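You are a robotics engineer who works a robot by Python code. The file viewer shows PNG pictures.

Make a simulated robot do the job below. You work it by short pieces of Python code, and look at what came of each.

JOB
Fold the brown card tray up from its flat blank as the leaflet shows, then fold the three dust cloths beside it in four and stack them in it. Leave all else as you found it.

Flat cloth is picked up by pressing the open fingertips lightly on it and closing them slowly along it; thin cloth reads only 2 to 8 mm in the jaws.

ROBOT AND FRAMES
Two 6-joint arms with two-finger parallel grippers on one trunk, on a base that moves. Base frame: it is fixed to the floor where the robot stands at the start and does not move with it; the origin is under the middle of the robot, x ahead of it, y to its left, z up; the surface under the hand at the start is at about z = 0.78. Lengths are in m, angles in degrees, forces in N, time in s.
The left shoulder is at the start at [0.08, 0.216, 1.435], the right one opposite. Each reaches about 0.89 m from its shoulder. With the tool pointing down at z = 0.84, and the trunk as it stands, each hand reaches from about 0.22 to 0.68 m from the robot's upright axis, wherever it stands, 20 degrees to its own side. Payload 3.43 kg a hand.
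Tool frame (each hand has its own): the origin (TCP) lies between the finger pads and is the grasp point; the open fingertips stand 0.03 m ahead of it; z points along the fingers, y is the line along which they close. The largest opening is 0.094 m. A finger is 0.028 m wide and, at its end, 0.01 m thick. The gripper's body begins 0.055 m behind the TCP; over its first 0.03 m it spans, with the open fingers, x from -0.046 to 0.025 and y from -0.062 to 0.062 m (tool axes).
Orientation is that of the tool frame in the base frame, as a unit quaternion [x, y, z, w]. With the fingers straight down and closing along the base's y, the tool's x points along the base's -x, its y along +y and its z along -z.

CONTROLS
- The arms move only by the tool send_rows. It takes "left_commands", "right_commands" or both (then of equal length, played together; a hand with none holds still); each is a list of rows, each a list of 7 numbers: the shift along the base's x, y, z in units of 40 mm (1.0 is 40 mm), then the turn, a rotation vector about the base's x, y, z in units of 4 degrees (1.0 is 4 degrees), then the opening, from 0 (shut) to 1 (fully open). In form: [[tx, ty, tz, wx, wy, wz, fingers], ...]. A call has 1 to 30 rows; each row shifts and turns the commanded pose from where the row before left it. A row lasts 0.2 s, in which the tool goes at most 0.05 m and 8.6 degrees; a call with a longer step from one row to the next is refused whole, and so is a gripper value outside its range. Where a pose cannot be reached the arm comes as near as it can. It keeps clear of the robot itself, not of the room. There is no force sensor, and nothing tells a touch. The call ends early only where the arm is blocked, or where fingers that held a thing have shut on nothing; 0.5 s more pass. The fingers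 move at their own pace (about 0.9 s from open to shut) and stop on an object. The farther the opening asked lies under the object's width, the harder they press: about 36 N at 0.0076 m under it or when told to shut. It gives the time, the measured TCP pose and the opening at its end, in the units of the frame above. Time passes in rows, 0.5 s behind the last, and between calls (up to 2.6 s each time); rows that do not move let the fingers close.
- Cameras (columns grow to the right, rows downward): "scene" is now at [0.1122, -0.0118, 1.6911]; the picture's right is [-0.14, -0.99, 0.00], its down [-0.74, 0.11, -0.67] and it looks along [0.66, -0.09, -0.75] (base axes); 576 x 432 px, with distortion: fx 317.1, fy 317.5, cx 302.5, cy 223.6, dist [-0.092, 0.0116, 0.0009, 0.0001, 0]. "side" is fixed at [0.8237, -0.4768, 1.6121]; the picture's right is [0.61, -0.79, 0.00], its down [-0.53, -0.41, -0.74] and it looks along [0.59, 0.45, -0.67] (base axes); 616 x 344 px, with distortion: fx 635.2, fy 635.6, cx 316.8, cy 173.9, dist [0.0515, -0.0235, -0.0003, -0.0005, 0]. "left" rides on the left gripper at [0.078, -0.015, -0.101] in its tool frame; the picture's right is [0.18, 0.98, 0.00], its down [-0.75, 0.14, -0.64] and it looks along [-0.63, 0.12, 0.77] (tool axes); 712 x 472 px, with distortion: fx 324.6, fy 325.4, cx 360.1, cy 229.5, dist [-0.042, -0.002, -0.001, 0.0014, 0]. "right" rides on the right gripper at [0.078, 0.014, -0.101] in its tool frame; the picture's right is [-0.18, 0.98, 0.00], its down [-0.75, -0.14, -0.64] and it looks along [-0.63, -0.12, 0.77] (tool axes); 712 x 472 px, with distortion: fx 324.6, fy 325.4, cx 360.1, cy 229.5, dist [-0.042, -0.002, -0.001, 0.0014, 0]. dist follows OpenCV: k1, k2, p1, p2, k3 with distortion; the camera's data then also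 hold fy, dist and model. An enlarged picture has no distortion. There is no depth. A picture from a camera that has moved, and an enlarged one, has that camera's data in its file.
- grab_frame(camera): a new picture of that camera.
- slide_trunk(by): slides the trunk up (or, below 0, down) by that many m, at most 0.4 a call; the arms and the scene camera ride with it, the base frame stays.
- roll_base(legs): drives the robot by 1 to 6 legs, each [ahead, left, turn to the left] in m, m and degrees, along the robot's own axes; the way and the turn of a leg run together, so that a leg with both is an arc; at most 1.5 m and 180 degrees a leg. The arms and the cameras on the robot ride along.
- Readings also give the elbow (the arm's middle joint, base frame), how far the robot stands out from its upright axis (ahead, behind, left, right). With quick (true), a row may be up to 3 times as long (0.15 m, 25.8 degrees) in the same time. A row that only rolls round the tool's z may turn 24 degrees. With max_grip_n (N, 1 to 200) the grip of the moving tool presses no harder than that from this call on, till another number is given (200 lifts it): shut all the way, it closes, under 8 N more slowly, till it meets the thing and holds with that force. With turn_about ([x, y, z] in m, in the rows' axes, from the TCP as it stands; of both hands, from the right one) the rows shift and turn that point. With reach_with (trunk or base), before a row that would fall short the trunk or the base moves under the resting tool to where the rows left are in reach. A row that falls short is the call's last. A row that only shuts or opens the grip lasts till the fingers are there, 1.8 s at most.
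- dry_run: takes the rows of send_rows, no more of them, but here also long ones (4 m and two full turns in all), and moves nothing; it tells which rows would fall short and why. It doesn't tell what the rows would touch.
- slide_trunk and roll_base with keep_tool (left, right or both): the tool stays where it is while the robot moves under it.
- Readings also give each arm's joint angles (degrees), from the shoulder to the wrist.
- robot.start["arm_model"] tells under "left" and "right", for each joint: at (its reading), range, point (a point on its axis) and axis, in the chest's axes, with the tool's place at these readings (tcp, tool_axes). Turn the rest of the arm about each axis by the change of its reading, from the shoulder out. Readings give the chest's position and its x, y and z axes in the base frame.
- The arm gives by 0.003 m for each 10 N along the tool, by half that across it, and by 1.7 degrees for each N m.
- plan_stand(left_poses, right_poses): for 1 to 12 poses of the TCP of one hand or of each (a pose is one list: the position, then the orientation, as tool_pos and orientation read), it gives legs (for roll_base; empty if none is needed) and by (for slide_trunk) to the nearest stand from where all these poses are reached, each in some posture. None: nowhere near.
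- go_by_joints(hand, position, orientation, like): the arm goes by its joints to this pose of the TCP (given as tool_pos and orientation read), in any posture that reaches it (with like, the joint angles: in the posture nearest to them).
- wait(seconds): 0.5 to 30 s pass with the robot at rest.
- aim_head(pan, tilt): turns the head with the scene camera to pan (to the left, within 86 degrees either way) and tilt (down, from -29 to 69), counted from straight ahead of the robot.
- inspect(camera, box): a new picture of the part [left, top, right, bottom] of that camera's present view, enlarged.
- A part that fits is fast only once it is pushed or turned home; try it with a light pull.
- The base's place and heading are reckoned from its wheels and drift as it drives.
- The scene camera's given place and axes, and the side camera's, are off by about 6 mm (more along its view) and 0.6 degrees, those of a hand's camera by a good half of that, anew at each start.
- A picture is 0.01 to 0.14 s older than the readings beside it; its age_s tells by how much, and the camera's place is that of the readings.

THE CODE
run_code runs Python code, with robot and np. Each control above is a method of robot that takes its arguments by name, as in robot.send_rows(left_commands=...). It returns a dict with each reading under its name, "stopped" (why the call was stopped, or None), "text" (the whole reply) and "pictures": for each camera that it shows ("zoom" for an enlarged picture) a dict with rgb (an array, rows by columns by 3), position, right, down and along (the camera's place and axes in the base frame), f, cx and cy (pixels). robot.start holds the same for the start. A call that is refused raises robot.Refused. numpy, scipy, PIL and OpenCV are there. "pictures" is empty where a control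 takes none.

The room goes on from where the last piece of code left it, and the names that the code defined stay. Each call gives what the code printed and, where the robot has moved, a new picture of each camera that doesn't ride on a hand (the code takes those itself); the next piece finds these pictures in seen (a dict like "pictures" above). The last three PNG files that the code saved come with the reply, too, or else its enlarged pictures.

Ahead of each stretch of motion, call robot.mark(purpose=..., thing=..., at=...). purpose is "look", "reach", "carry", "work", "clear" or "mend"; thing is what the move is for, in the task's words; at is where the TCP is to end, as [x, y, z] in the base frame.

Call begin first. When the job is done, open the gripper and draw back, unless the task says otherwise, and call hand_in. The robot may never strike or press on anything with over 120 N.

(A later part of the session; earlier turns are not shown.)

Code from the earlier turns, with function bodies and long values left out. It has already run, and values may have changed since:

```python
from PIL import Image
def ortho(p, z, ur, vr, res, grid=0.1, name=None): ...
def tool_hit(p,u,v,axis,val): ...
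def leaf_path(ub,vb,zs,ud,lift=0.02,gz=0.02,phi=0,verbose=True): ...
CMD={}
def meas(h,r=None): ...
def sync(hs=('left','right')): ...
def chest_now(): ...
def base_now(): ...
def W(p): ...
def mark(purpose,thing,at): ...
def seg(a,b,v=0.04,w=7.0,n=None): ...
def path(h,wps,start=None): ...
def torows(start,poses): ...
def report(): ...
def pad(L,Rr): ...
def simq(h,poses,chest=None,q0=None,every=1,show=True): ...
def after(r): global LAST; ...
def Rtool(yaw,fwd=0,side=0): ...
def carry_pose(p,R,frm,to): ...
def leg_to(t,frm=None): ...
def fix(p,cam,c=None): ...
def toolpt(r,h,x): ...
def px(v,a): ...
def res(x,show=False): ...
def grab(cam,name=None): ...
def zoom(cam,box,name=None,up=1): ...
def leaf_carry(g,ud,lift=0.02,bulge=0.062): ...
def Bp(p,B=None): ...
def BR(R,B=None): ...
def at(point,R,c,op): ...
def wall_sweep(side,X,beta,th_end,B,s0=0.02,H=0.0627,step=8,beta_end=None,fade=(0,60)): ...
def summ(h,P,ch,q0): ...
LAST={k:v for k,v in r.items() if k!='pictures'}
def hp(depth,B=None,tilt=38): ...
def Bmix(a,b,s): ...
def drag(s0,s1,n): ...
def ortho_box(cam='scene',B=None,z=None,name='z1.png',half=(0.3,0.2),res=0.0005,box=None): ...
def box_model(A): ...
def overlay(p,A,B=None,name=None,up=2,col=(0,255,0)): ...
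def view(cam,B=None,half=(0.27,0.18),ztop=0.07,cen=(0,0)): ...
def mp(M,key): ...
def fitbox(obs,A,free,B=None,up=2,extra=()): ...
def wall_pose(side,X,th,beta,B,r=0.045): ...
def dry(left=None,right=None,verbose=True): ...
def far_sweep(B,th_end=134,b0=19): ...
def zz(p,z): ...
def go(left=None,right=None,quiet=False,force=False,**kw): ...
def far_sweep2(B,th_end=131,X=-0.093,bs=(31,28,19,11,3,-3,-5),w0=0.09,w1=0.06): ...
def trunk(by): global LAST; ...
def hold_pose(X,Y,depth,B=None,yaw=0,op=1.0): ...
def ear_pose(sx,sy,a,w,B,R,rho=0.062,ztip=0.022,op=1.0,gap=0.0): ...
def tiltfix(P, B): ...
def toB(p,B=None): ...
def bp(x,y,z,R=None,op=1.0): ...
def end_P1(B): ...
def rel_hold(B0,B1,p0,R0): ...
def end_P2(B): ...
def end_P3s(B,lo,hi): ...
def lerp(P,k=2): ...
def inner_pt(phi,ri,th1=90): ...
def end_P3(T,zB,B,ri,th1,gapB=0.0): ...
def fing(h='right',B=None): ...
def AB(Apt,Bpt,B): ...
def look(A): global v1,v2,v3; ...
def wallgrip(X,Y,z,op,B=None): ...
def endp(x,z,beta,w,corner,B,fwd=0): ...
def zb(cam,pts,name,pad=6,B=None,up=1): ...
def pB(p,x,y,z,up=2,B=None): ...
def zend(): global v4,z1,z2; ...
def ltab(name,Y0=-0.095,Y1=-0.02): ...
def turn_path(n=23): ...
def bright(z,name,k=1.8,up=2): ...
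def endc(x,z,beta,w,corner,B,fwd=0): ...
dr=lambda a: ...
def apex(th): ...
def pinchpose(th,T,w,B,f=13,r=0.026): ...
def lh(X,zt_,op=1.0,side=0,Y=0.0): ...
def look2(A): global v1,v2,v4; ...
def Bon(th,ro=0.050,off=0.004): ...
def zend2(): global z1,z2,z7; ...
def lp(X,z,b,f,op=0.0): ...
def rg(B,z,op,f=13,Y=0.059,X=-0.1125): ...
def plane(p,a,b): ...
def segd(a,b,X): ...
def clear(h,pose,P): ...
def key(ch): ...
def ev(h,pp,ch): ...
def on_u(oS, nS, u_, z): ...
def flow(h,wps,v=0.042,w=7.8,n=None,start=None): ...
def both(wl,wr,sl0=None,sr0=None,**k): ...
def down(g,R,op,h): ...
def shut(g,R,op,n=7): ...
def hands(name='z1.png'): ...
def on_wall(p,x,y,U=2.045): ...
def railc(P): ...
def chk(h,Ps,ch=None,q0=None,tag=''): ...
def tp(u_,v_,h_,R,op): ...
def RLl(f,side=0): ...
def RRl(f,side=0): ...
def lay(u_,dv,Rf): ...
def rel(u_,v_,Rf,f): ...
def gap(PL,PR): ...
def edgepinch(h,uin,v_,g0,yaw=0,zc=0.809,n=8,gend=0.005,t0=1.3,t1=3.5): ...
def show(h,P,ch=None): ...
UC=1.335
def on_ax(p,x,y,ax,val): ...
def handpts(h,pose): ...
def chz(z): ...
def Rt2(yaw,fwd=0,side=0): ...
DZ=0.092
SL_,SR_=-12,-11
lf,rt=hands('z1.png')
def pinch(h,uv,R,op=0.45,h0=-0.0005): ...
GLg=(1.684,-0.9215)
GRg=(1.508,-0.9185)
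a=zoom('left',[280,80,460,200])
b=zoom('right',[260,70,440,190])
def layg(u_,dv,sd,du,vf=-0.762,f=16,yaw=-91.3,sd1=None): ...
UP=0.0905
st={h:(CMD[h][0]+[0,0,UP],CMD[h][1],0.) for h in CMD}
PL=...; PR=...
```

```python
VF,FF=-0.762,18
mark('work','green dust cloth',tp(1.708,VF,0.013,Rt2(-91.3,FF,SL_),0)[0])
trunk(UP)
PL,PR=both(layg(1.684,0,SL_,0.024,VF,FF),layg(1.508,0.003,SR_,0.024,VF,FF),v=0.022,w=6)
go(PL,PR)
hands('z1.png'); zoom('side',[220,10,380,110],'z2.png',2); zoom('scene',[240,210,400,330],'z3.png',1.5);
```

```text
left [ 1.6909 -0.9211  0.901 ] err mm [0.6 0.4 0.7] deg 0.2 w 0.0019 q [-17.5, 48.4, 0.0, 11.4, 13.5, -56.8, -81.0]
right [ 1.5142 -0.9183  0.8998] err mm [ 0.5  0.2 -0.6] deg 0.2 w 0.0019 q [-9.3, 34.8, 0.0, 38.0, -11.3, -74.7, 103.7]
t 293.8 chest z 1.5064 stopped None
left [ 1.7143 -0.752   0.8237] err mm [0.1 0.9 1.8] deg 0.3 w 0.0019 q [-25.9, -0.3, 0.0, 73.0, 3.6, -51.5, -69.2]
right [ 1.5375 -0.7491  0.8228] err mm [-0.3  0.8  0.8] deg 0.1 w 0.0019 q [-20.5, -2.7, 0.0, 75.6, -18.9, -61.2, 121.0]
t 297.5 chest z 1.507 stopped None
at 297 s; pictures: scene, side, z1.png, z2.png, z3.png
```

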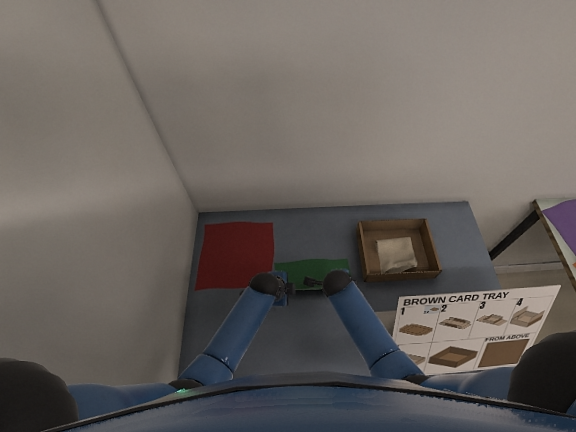

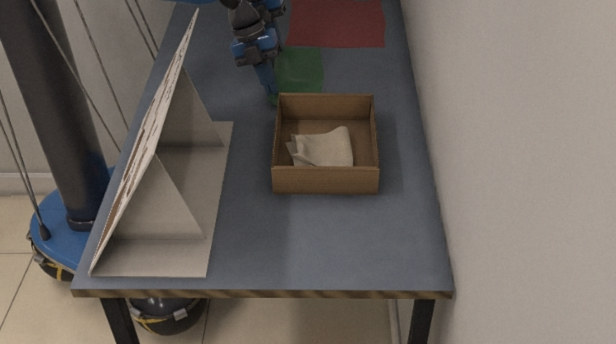

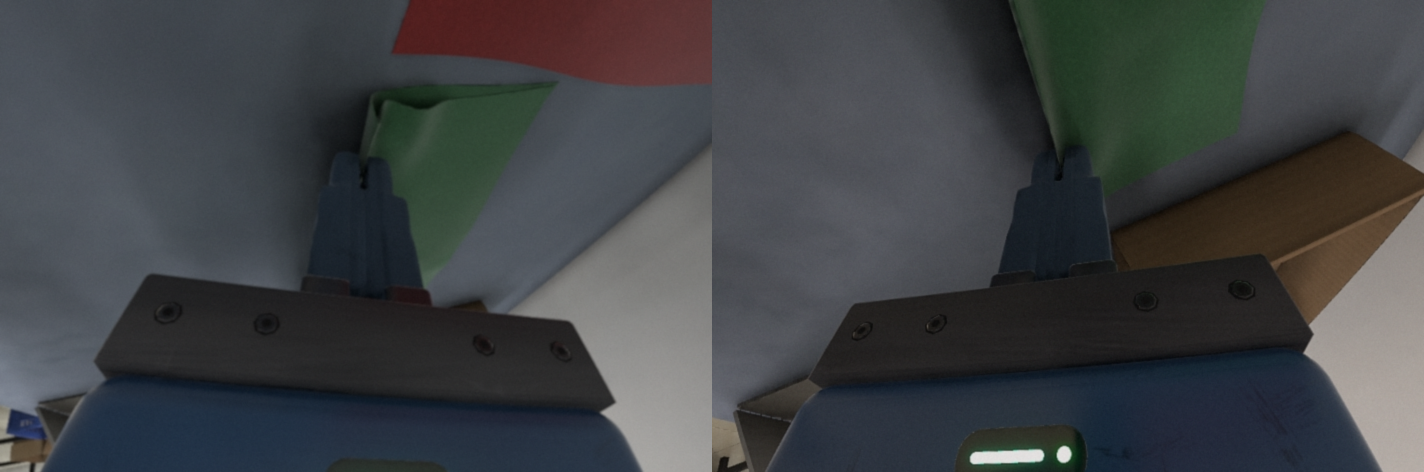

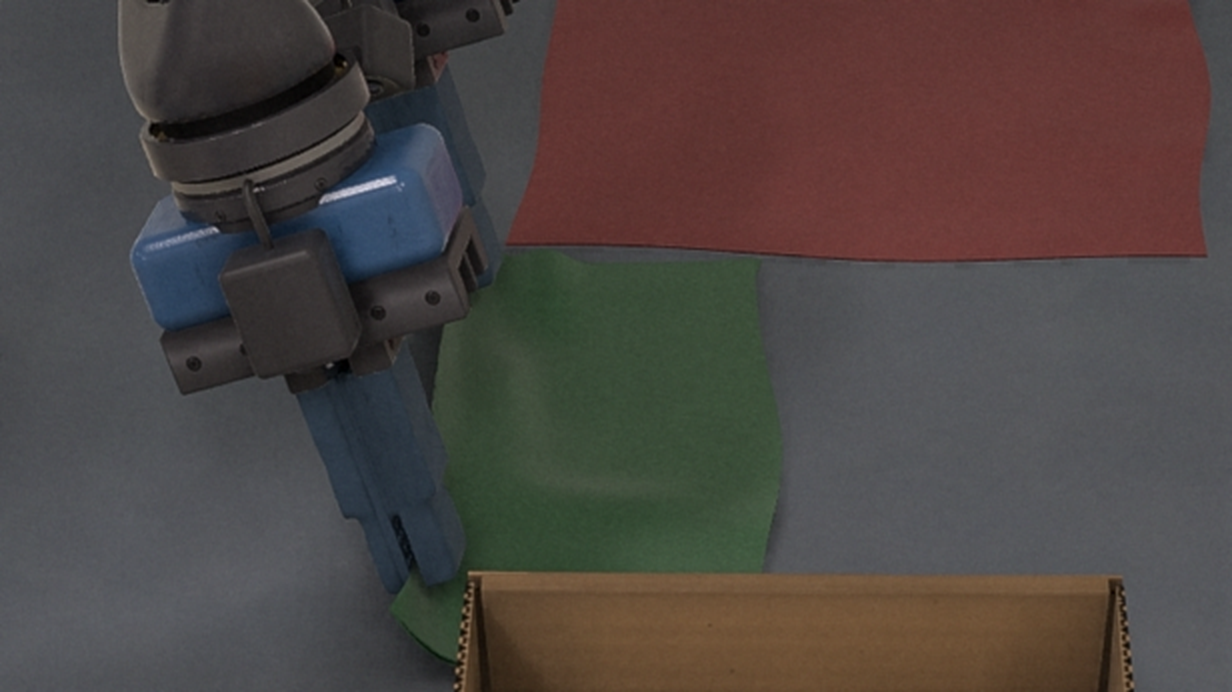

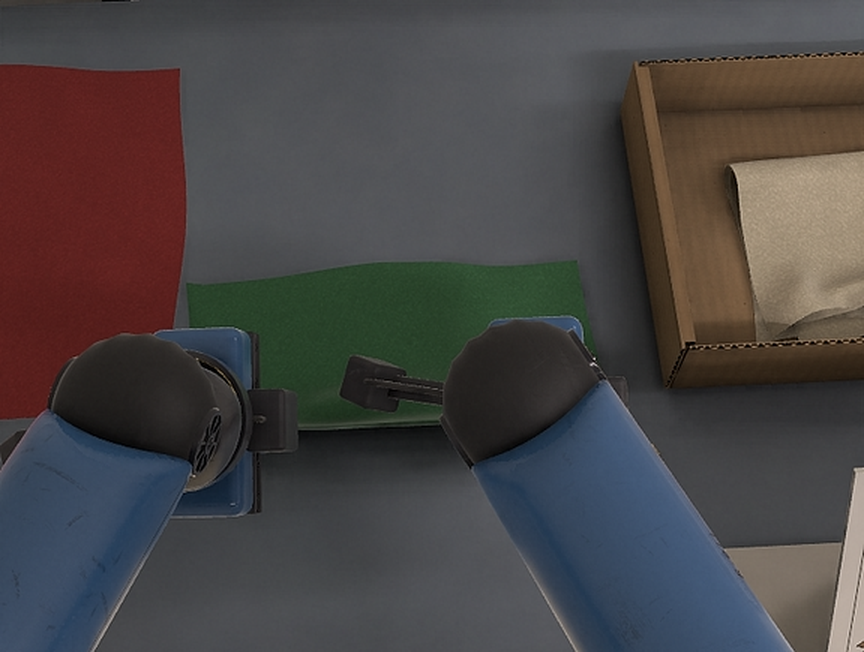

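```python
def rel2(u_,v_,sd,f,yaw=-91.3):
    R=Rt2(yaw,f,sd); return [tp(u_,v_,0.0135,R,0.12),tp(u_,v_,0.015,R,0.24),tp(u_,v_+0.001,0.017,R,0.28),tp(u_,v_+0.005,0.028,R,0.3)]
GLr=(1.967,-0.902); GRr=(1.793,-0.898); SLr,SRr=22,25; DZr=0.128
L_=[tp(*GLr,h_,Rt2(-91.3,0,SLr),0.5) for h_ in (0.05,0.003)]; R_=[tp(*GRr,h_,Rt2(-91.3,0,SRr),0.5) for h_ in (0.05,0.003)]
print('red gap',gap(L_,R_)); chk('left',L_,chz(1.507-DZr)); chk('right',R_,chz(1.507-DZr),[0,30,0,80,0,-100,90])
AL=rel2(1.708,VF,SL_,FF); AR=rel2(1.532,VF+0.003,SR_,FF)
PL,PR=both([tp(1.716,VF+0.006,0.06,Rt2(-91.3,11,-10),0.35),tp(1.82,-0.83,0.14,Rt2(-91.3,3,4),0.45),tp(*GLr,0.05+DZr,Rt2(-91.3,0,SLr),0.5)],
           [tp(1.538,VF+0.006,0.06,Rt2(-88,12,-10),0.35),tp(1.545,-0.785,0.075,Rt2(-50,5,-5),0.45),tp(1.53,-0.808,0.055,Rtool(0,0,0),0.51)],AL[-1],AR[-1])
PL=AL+PL; PR=AR+PR
print(len(PL),gap(PL,PR)); chk('left',PL); show('right',PR)
```

```text
red gap 0.02830277302379145
 left err 0.0 j1 -2..-2 j2 25..26 j4 57..68 j5 -22..-22 j6 -93..-85 j7 -90..-86 | leaflet 0.384 wallU 0.036 wallV 0.125 rail [0.127 0.132]
 right err 0.0 j1 -24..-24 j2 34..39 j4 34..51 j5 23..25 j6 -76..-65 j7 106..111 | leaflet 0.075 wallU 0.220 wallV 0.129 rail 
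17 0.027587934186743993
 left err 0.0 j1 -25..-2 j2 -1..25 j4 68..87 j5 -22..4 j6 -96..-51 j7 -90..-68 | leaflet 0.254 wallU 0.036 wallV 0.125 rail [0.045 0.043 0.041 0.059 0.087 0.119 0.145 0.169 0.192]
 right err 0.0 j1 -20..-8 j2 -4..11 j4 68..85 j5 -18..0 j6 -82..-61 j7 8..121 | leaflet 0.034 wallU 0.379 wallV 0.235 rail 
   j4 [75, 75, 76, 79, 85, 85, 85, 84, 82, 81, 80, 78, 77, 75, 73, 71, 68] j6 [-61, -61, -61, -63, -75, -76, -78, -79, -80, -81, -82, -82, -81, -81, -81, -81, -80] cl [0.058, 0.058, 0.059, 0.061, 0.063, 0.062, 0.06, 0.058, 0.057, 0.055, 0.054, 0.051, 0.048, 0.045, 0.042, 0.038, 0.034]
at 297 s; pictures: none, as the robot has not moved
```

```python
mark('clear','green dust cloth',PR[5][0])
go(PL[:6],PR[:6],quiet=True)
mark('reach','green dust cloth',[1.537,-0.808,0.809])
go(PL[6:],PR[6:])
rt=grab('right','z1.png'); zoom('side',[220,10,380,110],'z2.png',2); zs=zoom('scene',[240,210,400,330])
a=ortho(rt,0.783,(1.44,1.80),(-0.92,-0.70),0.0004,0.05); b=ortho(zs,0.783,(1.44,1.80),(-0.92,-0.70),0.0004,0.05); Image.fromarray(np.vstack([a,b])).save('z3.png')
```

```text
left [ 1.956  -0.9011  0.9896] err mm [0.2 0.9 2.8] deg 0.4 w 0.0481 q [-2.2, 24.9, 0.0, 69.1, -22.2, -94.3, -91.0]
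right [ 1.5292 -0.8074  0.867 ] err mm [-0.8  0.6  1. ] deg 0.3 w 0.0488 q [-8.4, 11.7, 0.0, 69.0, 0.3, -80.7, 8.2]
t 302.4 chest z 1.507 stopped None
at 302 s; pictures: scene, side, z1.png, z2.png, z3.png
```

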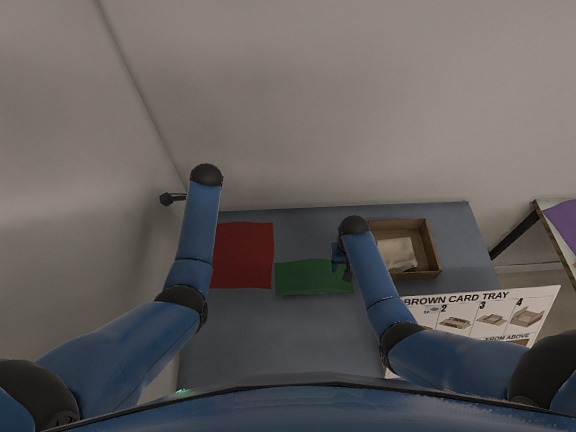

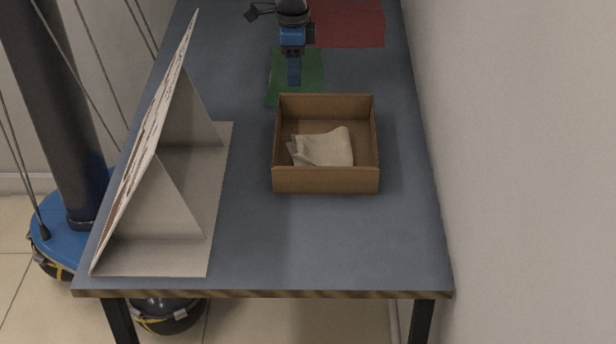

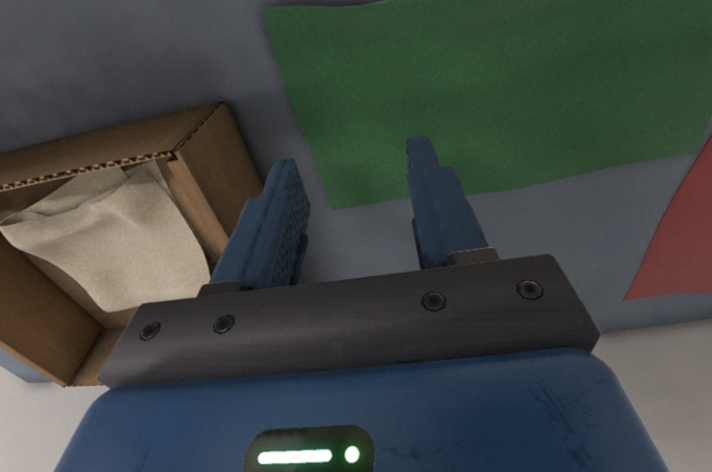

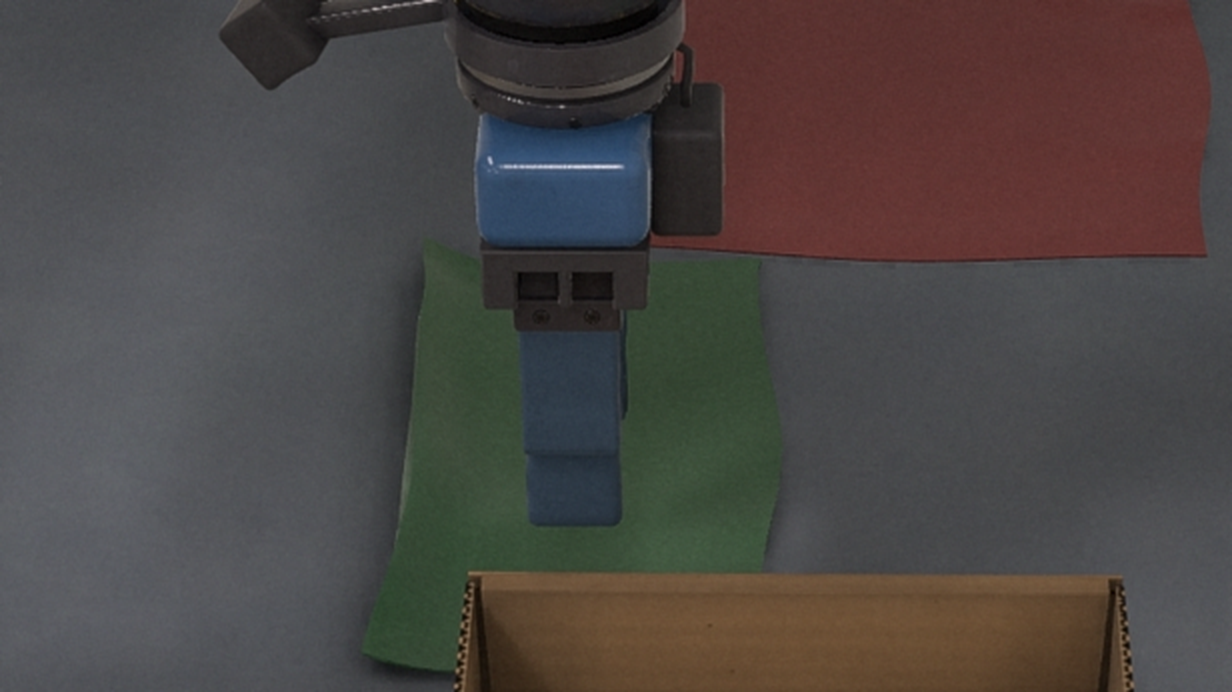

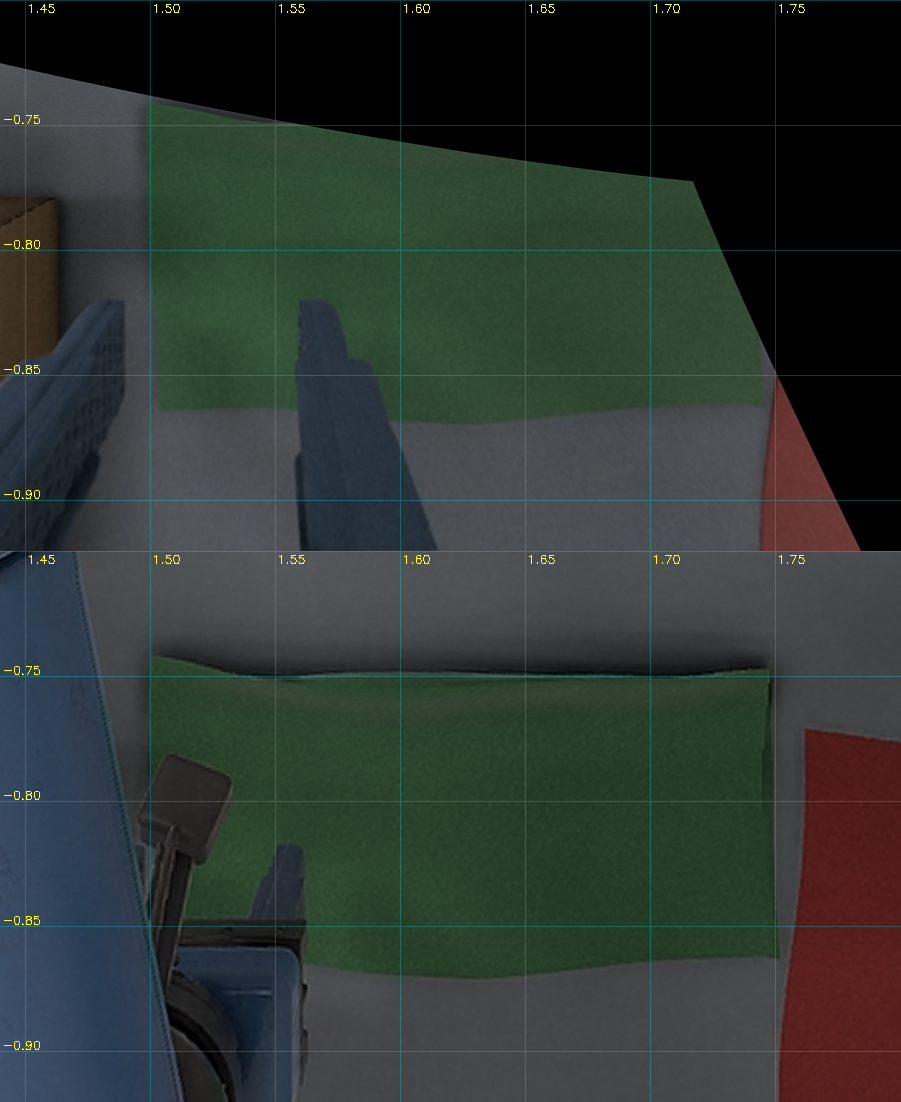

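```python
P=edgepinch('right',1.544,-0.805,0.048,zc=0.8085)
show('right',P)
go(right=P)
rt=grab('right','z1.png'); zoom('side',[220,10,380,110],'z2.png',2); zoom('right',[230,0,500,200],'z3.png',1.5);
```

```text
right err 0.0 j1 -8..-6 j2 12..16 j4 51..63 j5 0..3 j6 -76..-66 j7 6..7 | leaflet 0.016 wallU 0.447 wallV 0.236 rail 
   j4 [63, 58, 54, 51, 51, 51, 51, 51, 51, 51, 51, 51, 51, 51] j6 [-76, -72, -69, -67, -67, -67, -67, -67, -67, -67, -67, -66, -66, -66] cl [0.027, 0.019, 0.017, 0.016, 0.016, 0.017, 0.018, 0.019, 0.02, 0.021, 0.022, 0.022, 0.023, 0.023]
left [ 1.956  -0.9009  0.9892] err mm [0.3 1.1 2.4] deg 0.4 w 0.0481 q [-2.2, 24.9, 0.0, 69.1, -22.2, -94.3, -90.9]
right [ 1.5384 -0.8057  0.8111] err mm [-1.3 -0.7  2.7] deg 0.2 w 0.0033 q [-8.2, 15.8, 0.0, 52.4, 3.6, -67.6, 6.6]
t 305.9 chest z 1.507 stopped None
at 306 s; pictures: scene, side, z1.png, z2.png, z3.png
```

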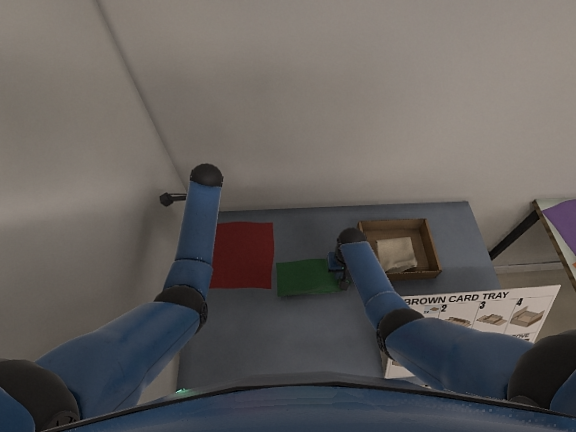

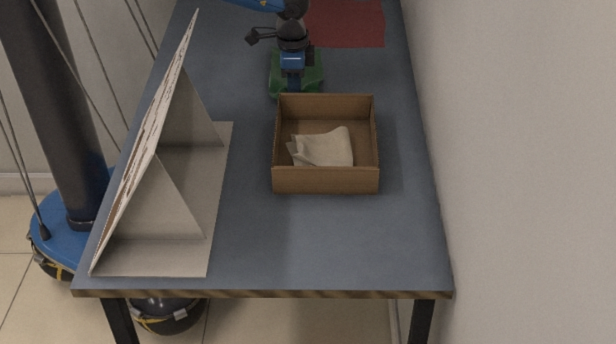

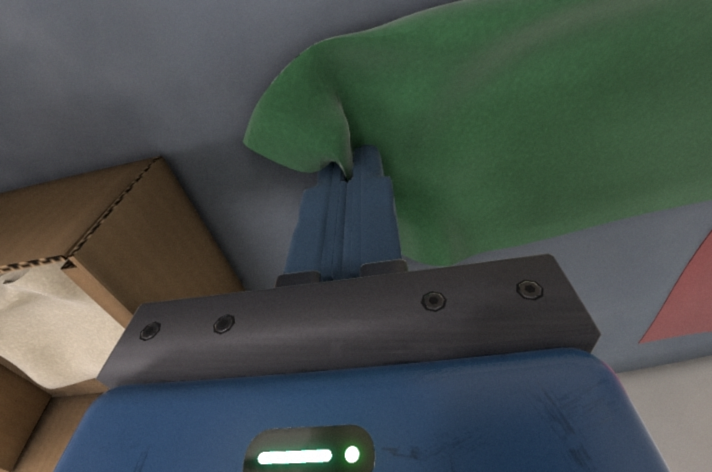

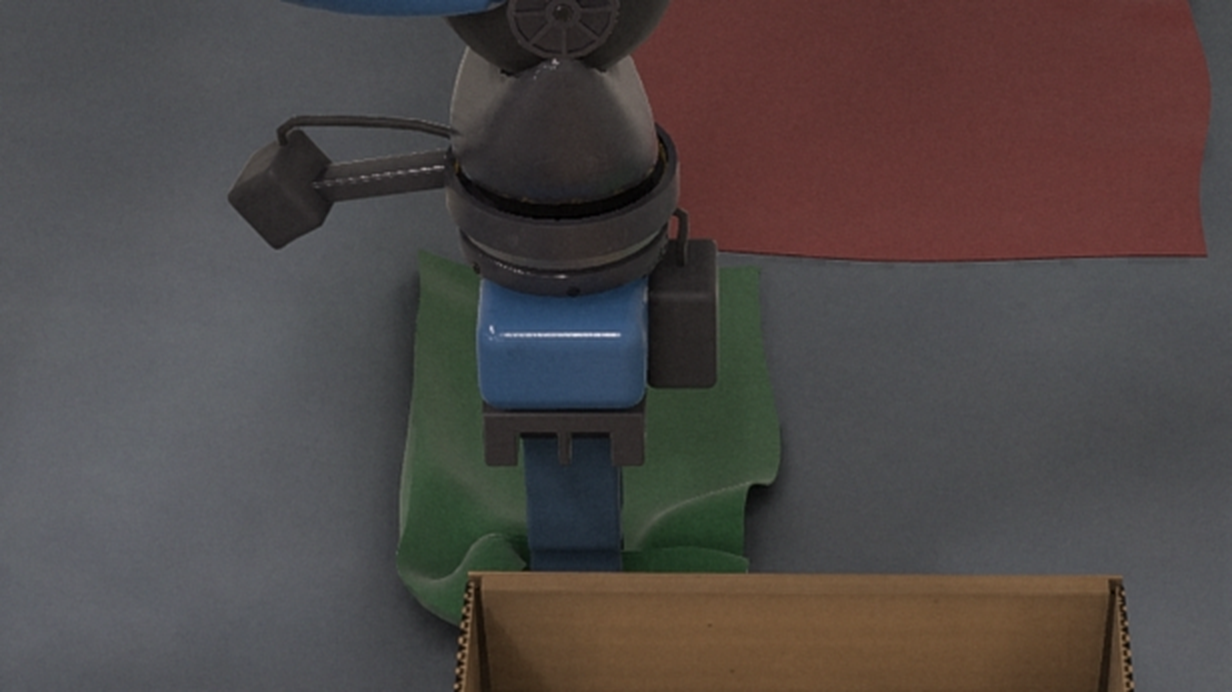

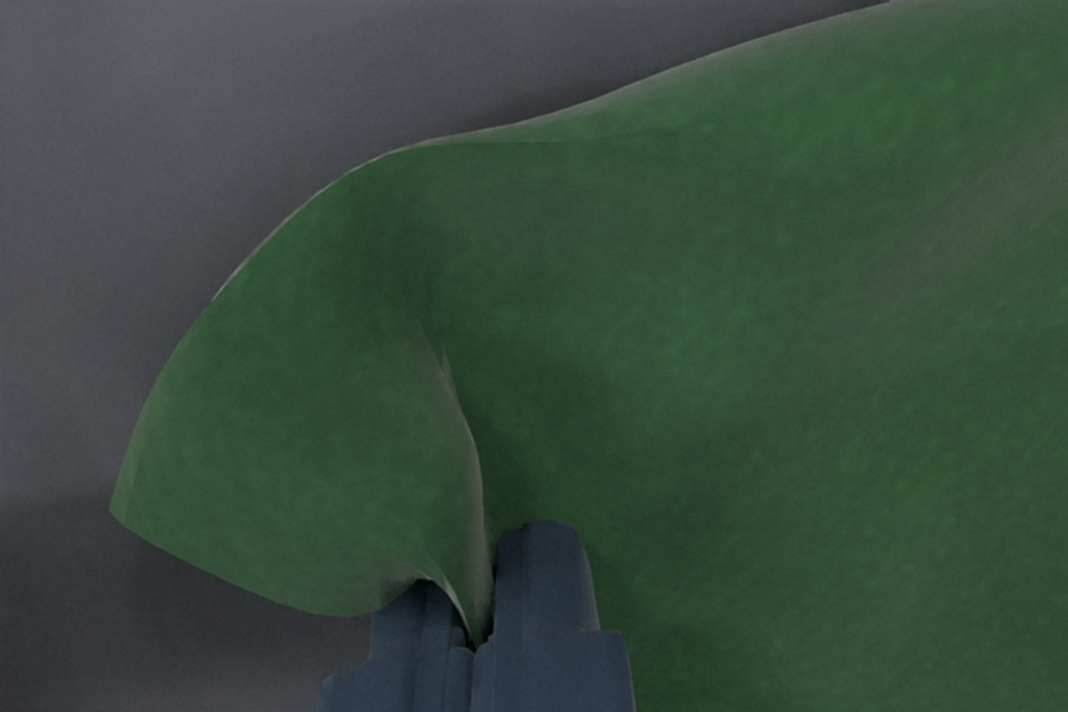

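```python
P=flow('right',[tp(1.548,-0.807,0.05,Rtool(0,0,2),0),tp(1.56,-0.812,0.15,Rtool(-10,1),0),tp(1.55,-0.82,0.245,Rtool(-28,5),0),tp(1.485,-0.826,0.29,Rtool(-52,8),0),tp(1.40,-0.826,0.29,Rtool(-78,9),0),tp(UC,-0.815,0.262,Rtool(-90,6),0)],v=0.034,w=7)
print(len(P)); show('right',P)
mark('carry','green dust cloth',P[-1][0])
go(right=P)
rt=grab('right','z1.png'); zd=zoom('side',[220,0,420,200],'z2.png',2); zs=zoom('scene',[340,180,480,300],'z3.png',1.5)
```

```text
17
 right err 0.4 j1 -12..18 j2 10..13 j4 61..111 j5 -1..2 j6 -114..-74 j7 8..72 | leaflet 0.031 wallU 0.417 wallV 0.210 rail 
   j4 [61, 70, 77, 83, 89, 95, 100, 104, 107, 109, 110, 111, 111, 110, 110, 107, 104] j6 [-74, -81, -87, -93, -98, -103, -108, -111, -113, -114, -114, -114, -114, -114, -114, -113, -111] cl [0.031, 0.04, 0.049, 0.058, 0.066, 0.074, 0.083, 0.088, 0.09, 0.091, 0.09, 0.088, 0.087, 0.087, 0.087, 0.084, 0.079]
left [ 1.9562 -0.9014  0.9888] err mm [0.5 0.6 2. ] deg 0.4 w 0.0481 q [-2.2, 24.9, 0.0, 69.1, -22.2, -94.3, -90.9]
right [ 1.3347 -0.8115  1.0737] err mm [-0.3  0.3  0.9] deg 0.3 w 0.0033 q [18.6, 13.2, 0.0, 104.5, 2.2, -112.1, 71.9]
t 309.9 chest z 1.507 stopped None
at 311 s; pictures: scene, side, z1.png, z2.png, z3.png
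```

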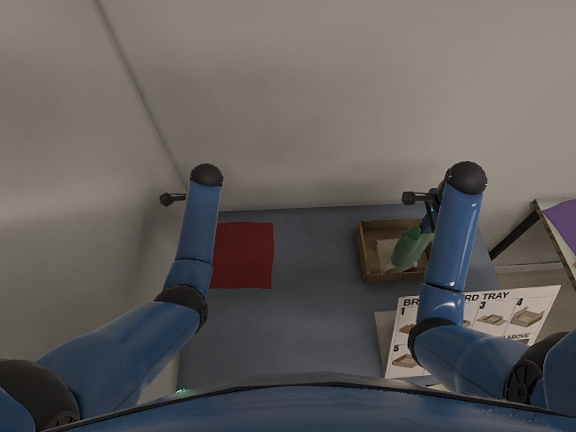

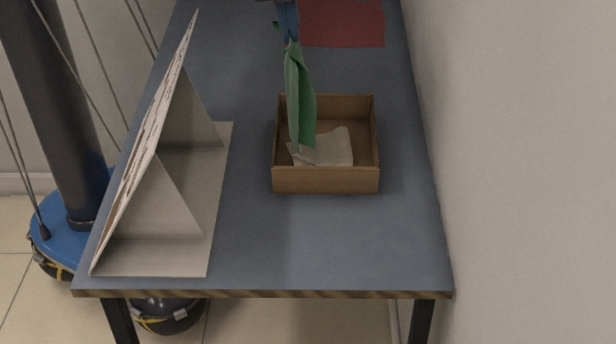

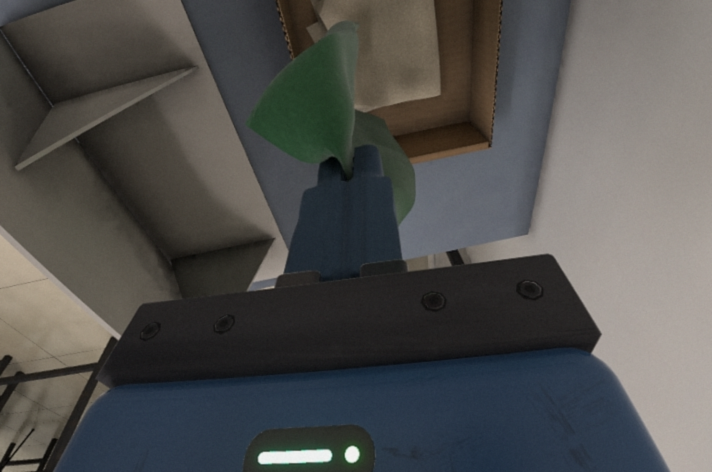

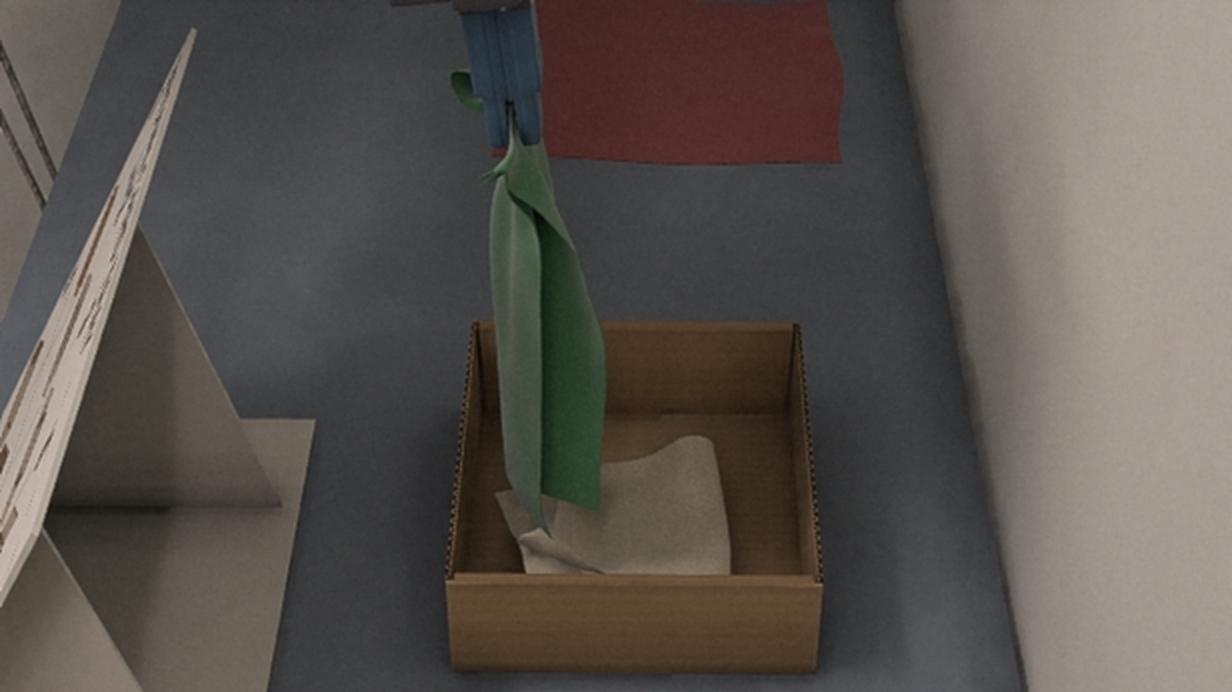

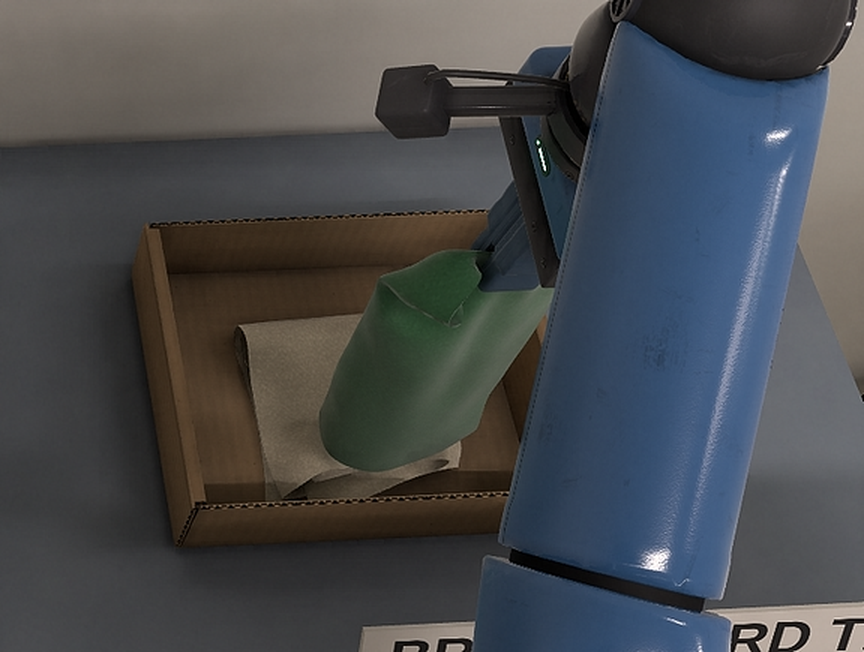

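```python
UG=UC+0.003
P=flow('right',[tp(UG,-0.813,0.23,Rtool(-90,2),0),tp(UG,-0.836,0.203,Rtool(-90,0),0),tp(UG,-0.882,0.168,Rtool(-90,1),0),tp(UG,-0.93,0.134,Rtool(-90,6),0),tp(UG,-0.96,0.112,Rtool(-90,12),0)],v=0.021,w=5)
print(len(P)); show('right',P)
mark('work','green dust cloth',[UG,-0.85,0.84])
go(right=P)
rt=grab('right','z1.png'); zd=zoom('side',[260,70,390,185],'z2.png',2); zs=zoom('scene',[355,205,450,290])
a=ortho(rt,0.795,(1.20,1.48),(-1.0,-0.75),0.0004,0.05); b=ortho(zs,0.795,(1.20,1.48),(-1.0,-0.75),0.0004,0.05); Image.fromarray(np.hstack([a,b])).save('z3.png')
```

```text
11
 right err 0.0 j1 14..17 j2 13..33 j4 44..100 j5 0..3 j6 -110..-66 j7 72..75 | leaflet 0.060 wallU 0.517 wallV 0.087 rail 
   j4 [100, 96, 90, 84, 79, 73, 68, 62, 56, 51, 44] j6 [-110, -108, -106, -103, -99, -95, -91, -86, -80, -74, -66] cl [0.072, 0.065, 0.062, 0.06, 0.061, 0.064, 0.067, 0.07, 0.076, 0.078, 0.082]
left [ 1.9559 -0.9015  0.9888] err mm [0.1 0.5 2. ] deg 0.4 w 0.0481 q [-2.2, 24.9, 0.0, 69.1, -22.2, -94.3, -90.9]
right [ 1.3379 -0.9536  0.9225] err mm [-0.1  0.2  0.2] deg 0.4 w 0.0033 q [14.2, 33.2, 0.0, 45.1, 3.5, -67.0, 74.5]
t 313.7 chest z 1.507 stopped None
at 314 s; pictures: scene, side, z1.png, z2.png, z3.png
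```

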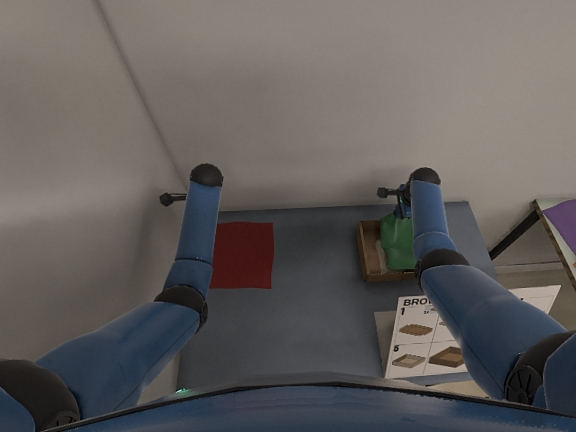

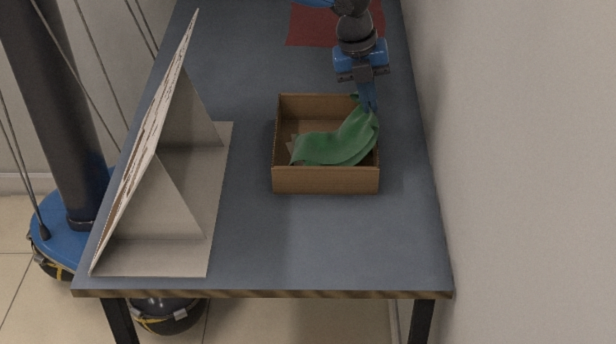

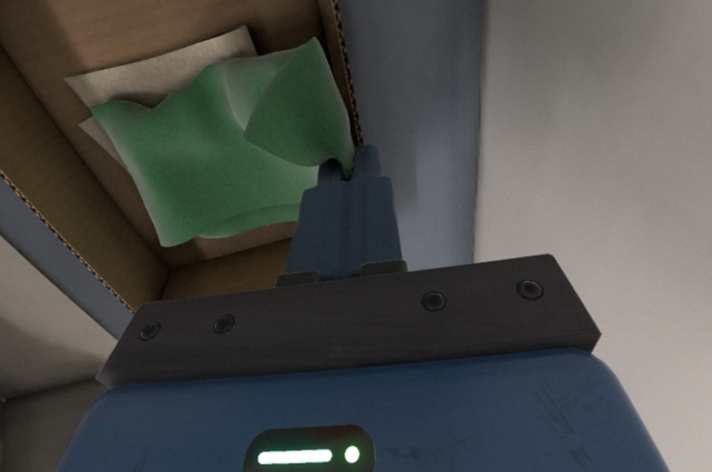

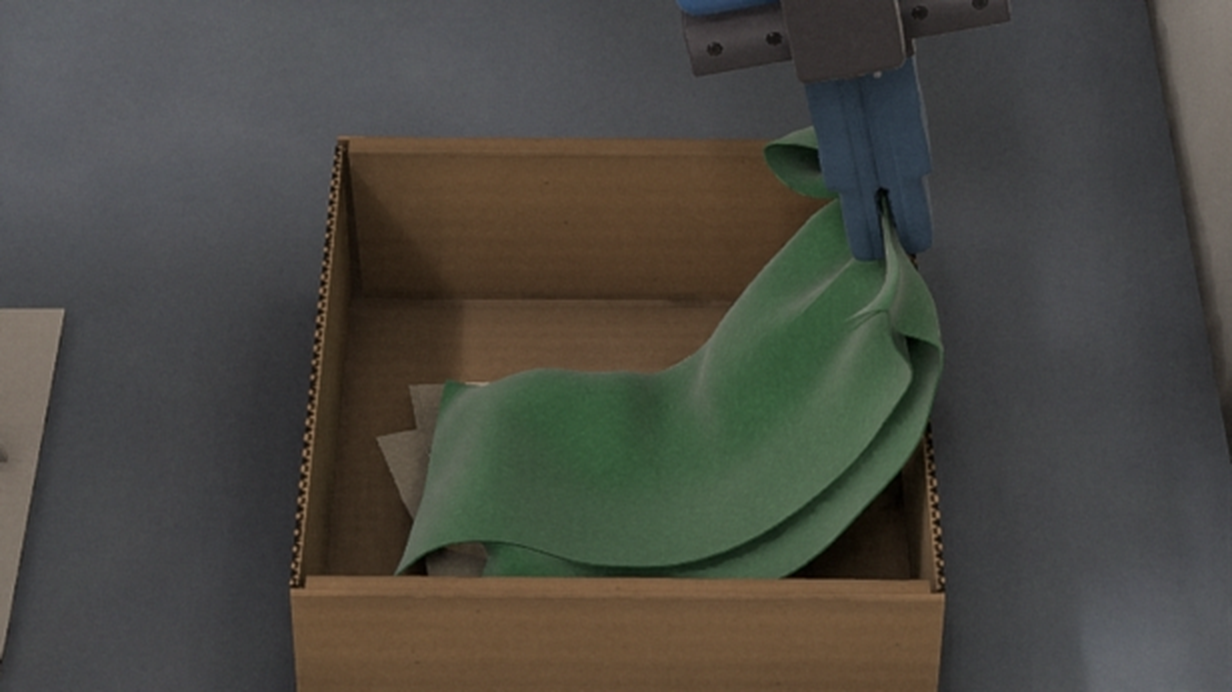

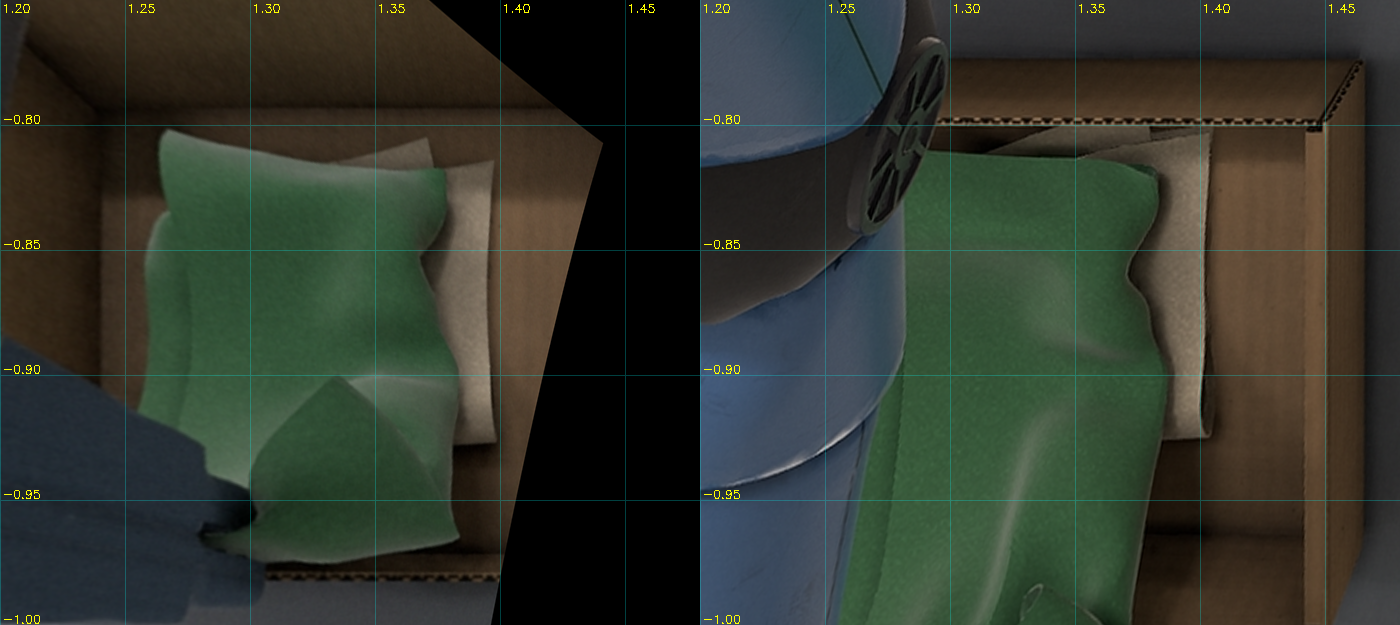

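```python
zoom('right',[140,190,260,270],'z1.png',1.5); zoom('side',[282,135,342,175],'z2.png',2); zoom('right',[60,40,240,160],'z3.png',1.5);
```

```text
at 314 s; pictures: z1.png, z2.png, z3.png
```

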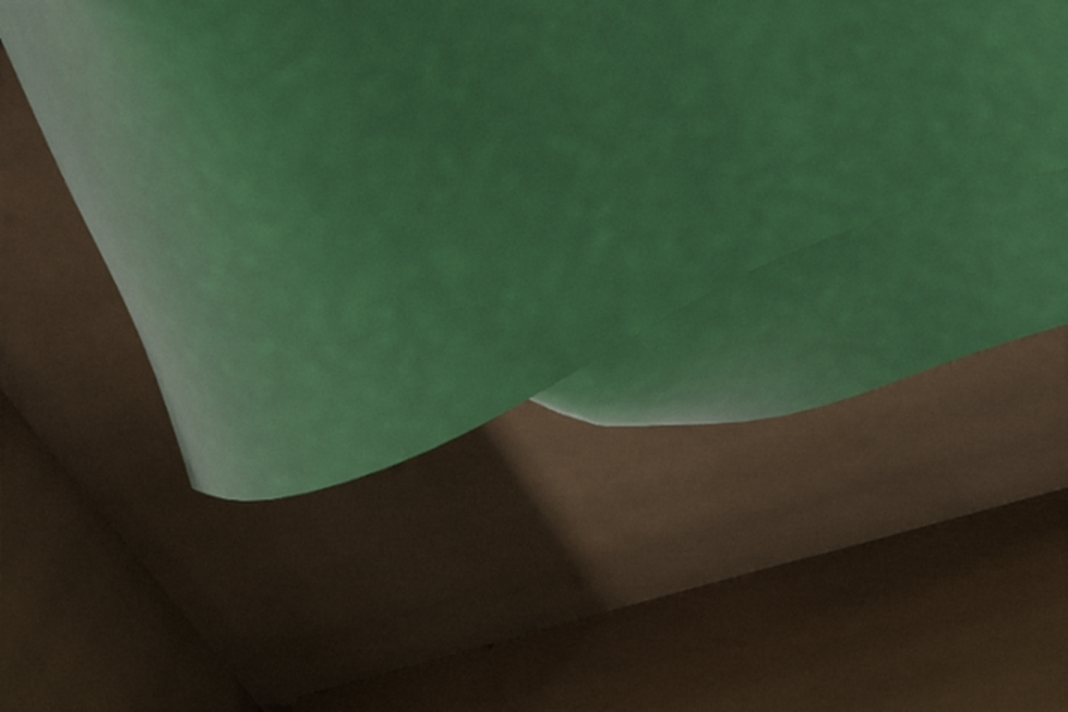

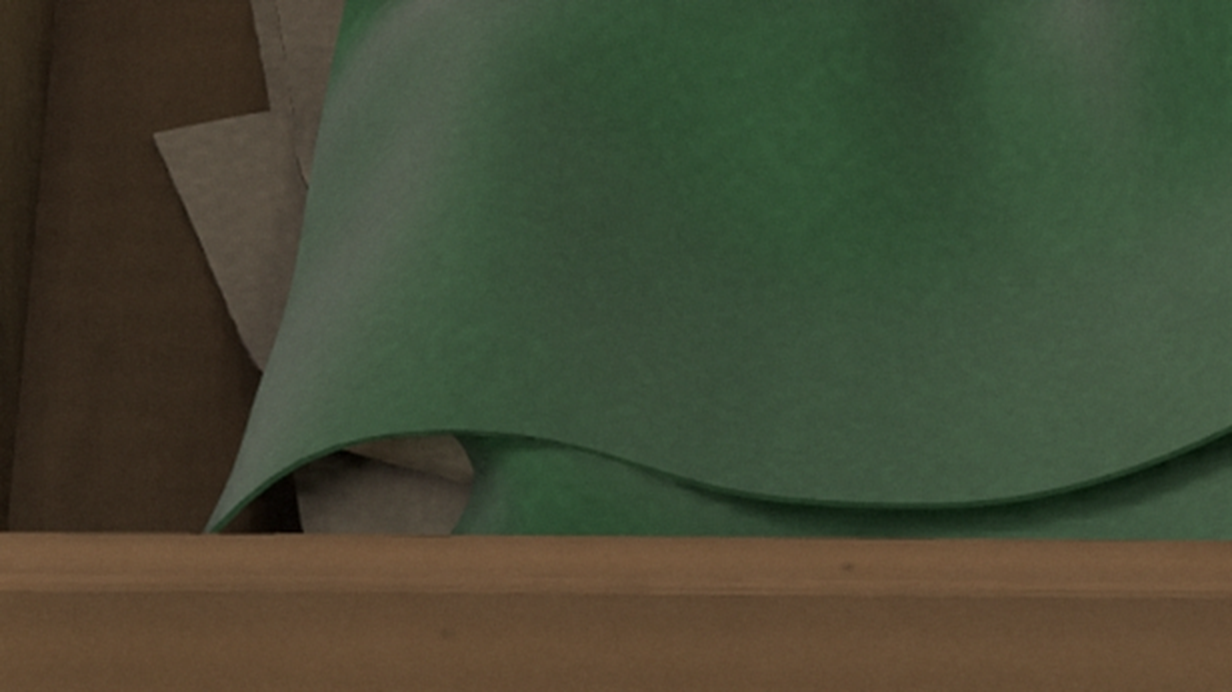

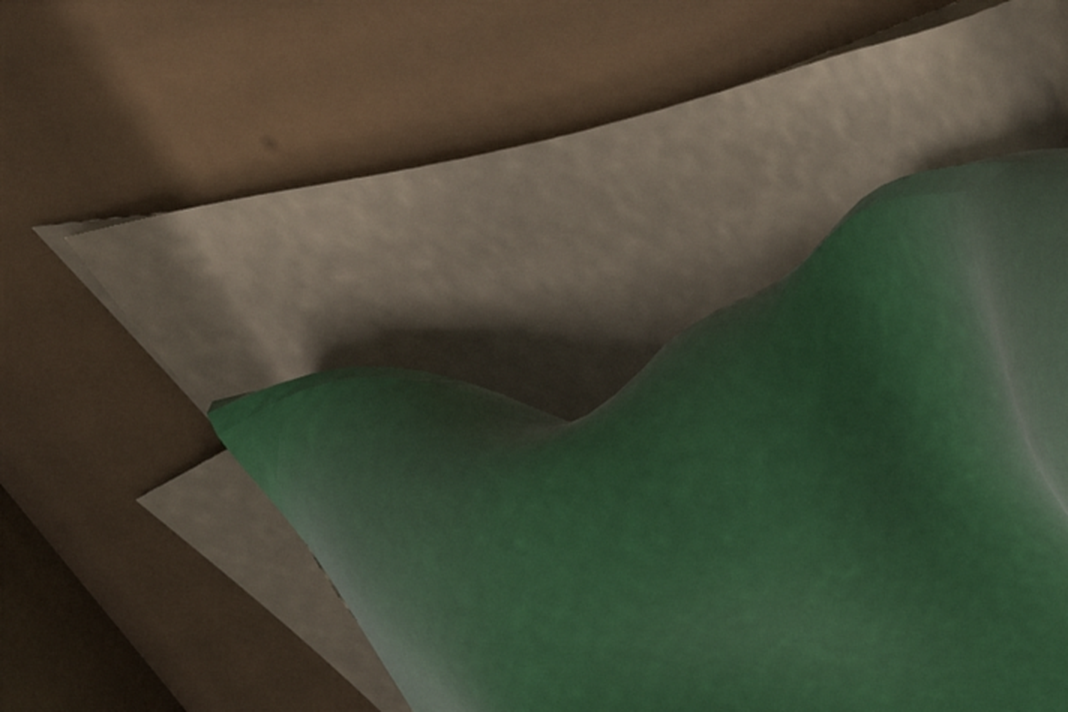

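```python
UG=1.350
P=flow('right',[tp(1.340,-0.925,0.155,Rtool(-90,8),0),tp(1.344,-0.868,0.212,Rtool(-90,5),0),tp(1.348,-0.815,0.25,Rtool(-90,6),0),tp(UG,-0.778,0.245,Rtool(-90,7),0)],v=0.032,w=6)
print(len(P)); show('right',P)
mark('mend','green dust cloth',P[-1][0])
go(right=P)
rt=grab('right','z1.png'); zd=zoom('side',[220,0,420,200],'z2.png',2); zs=zoom('scene',[340,180,480,300],'z3.png',1.5)
```

```text
8
 right err 0.0 j1 14..18 j2 5..29 j4 56..110 j5 1..2 j6 -110..-76 j7 72..75 | leaflet 0.066 wallU 0.517 wallV 0.102 rail 
   j4 [56, 66, 75, 83, 90, 98, 105, 110] j6 [-76, -84, -91, -97, -103, -107, -110, -109] cl [0.073, 0.069, 0.066, 0.066, 0.068, 0.072, 0.075, 0.082]
left [ 1.956  -0.9015  0.9888] err mm [0.3 0.5 2. ] deg 0.4 w 0.0481 q [-2.2, 24.9, 0.0, 69.1, -22.2, -94.3, -90.9]
right [ 1.3498 -0.7743  1.0567] err mm [-0.2 -0.   0.9] deg 0.2 w 0.0033 q [18.3, 5.7, 0.0, 111.2, 2.3, -110.0, 72.6]
t 315.9 chest z 1.507 stopped None
at 317 s; pictures: scene, side, z1.png, z2.png, z3.png
```

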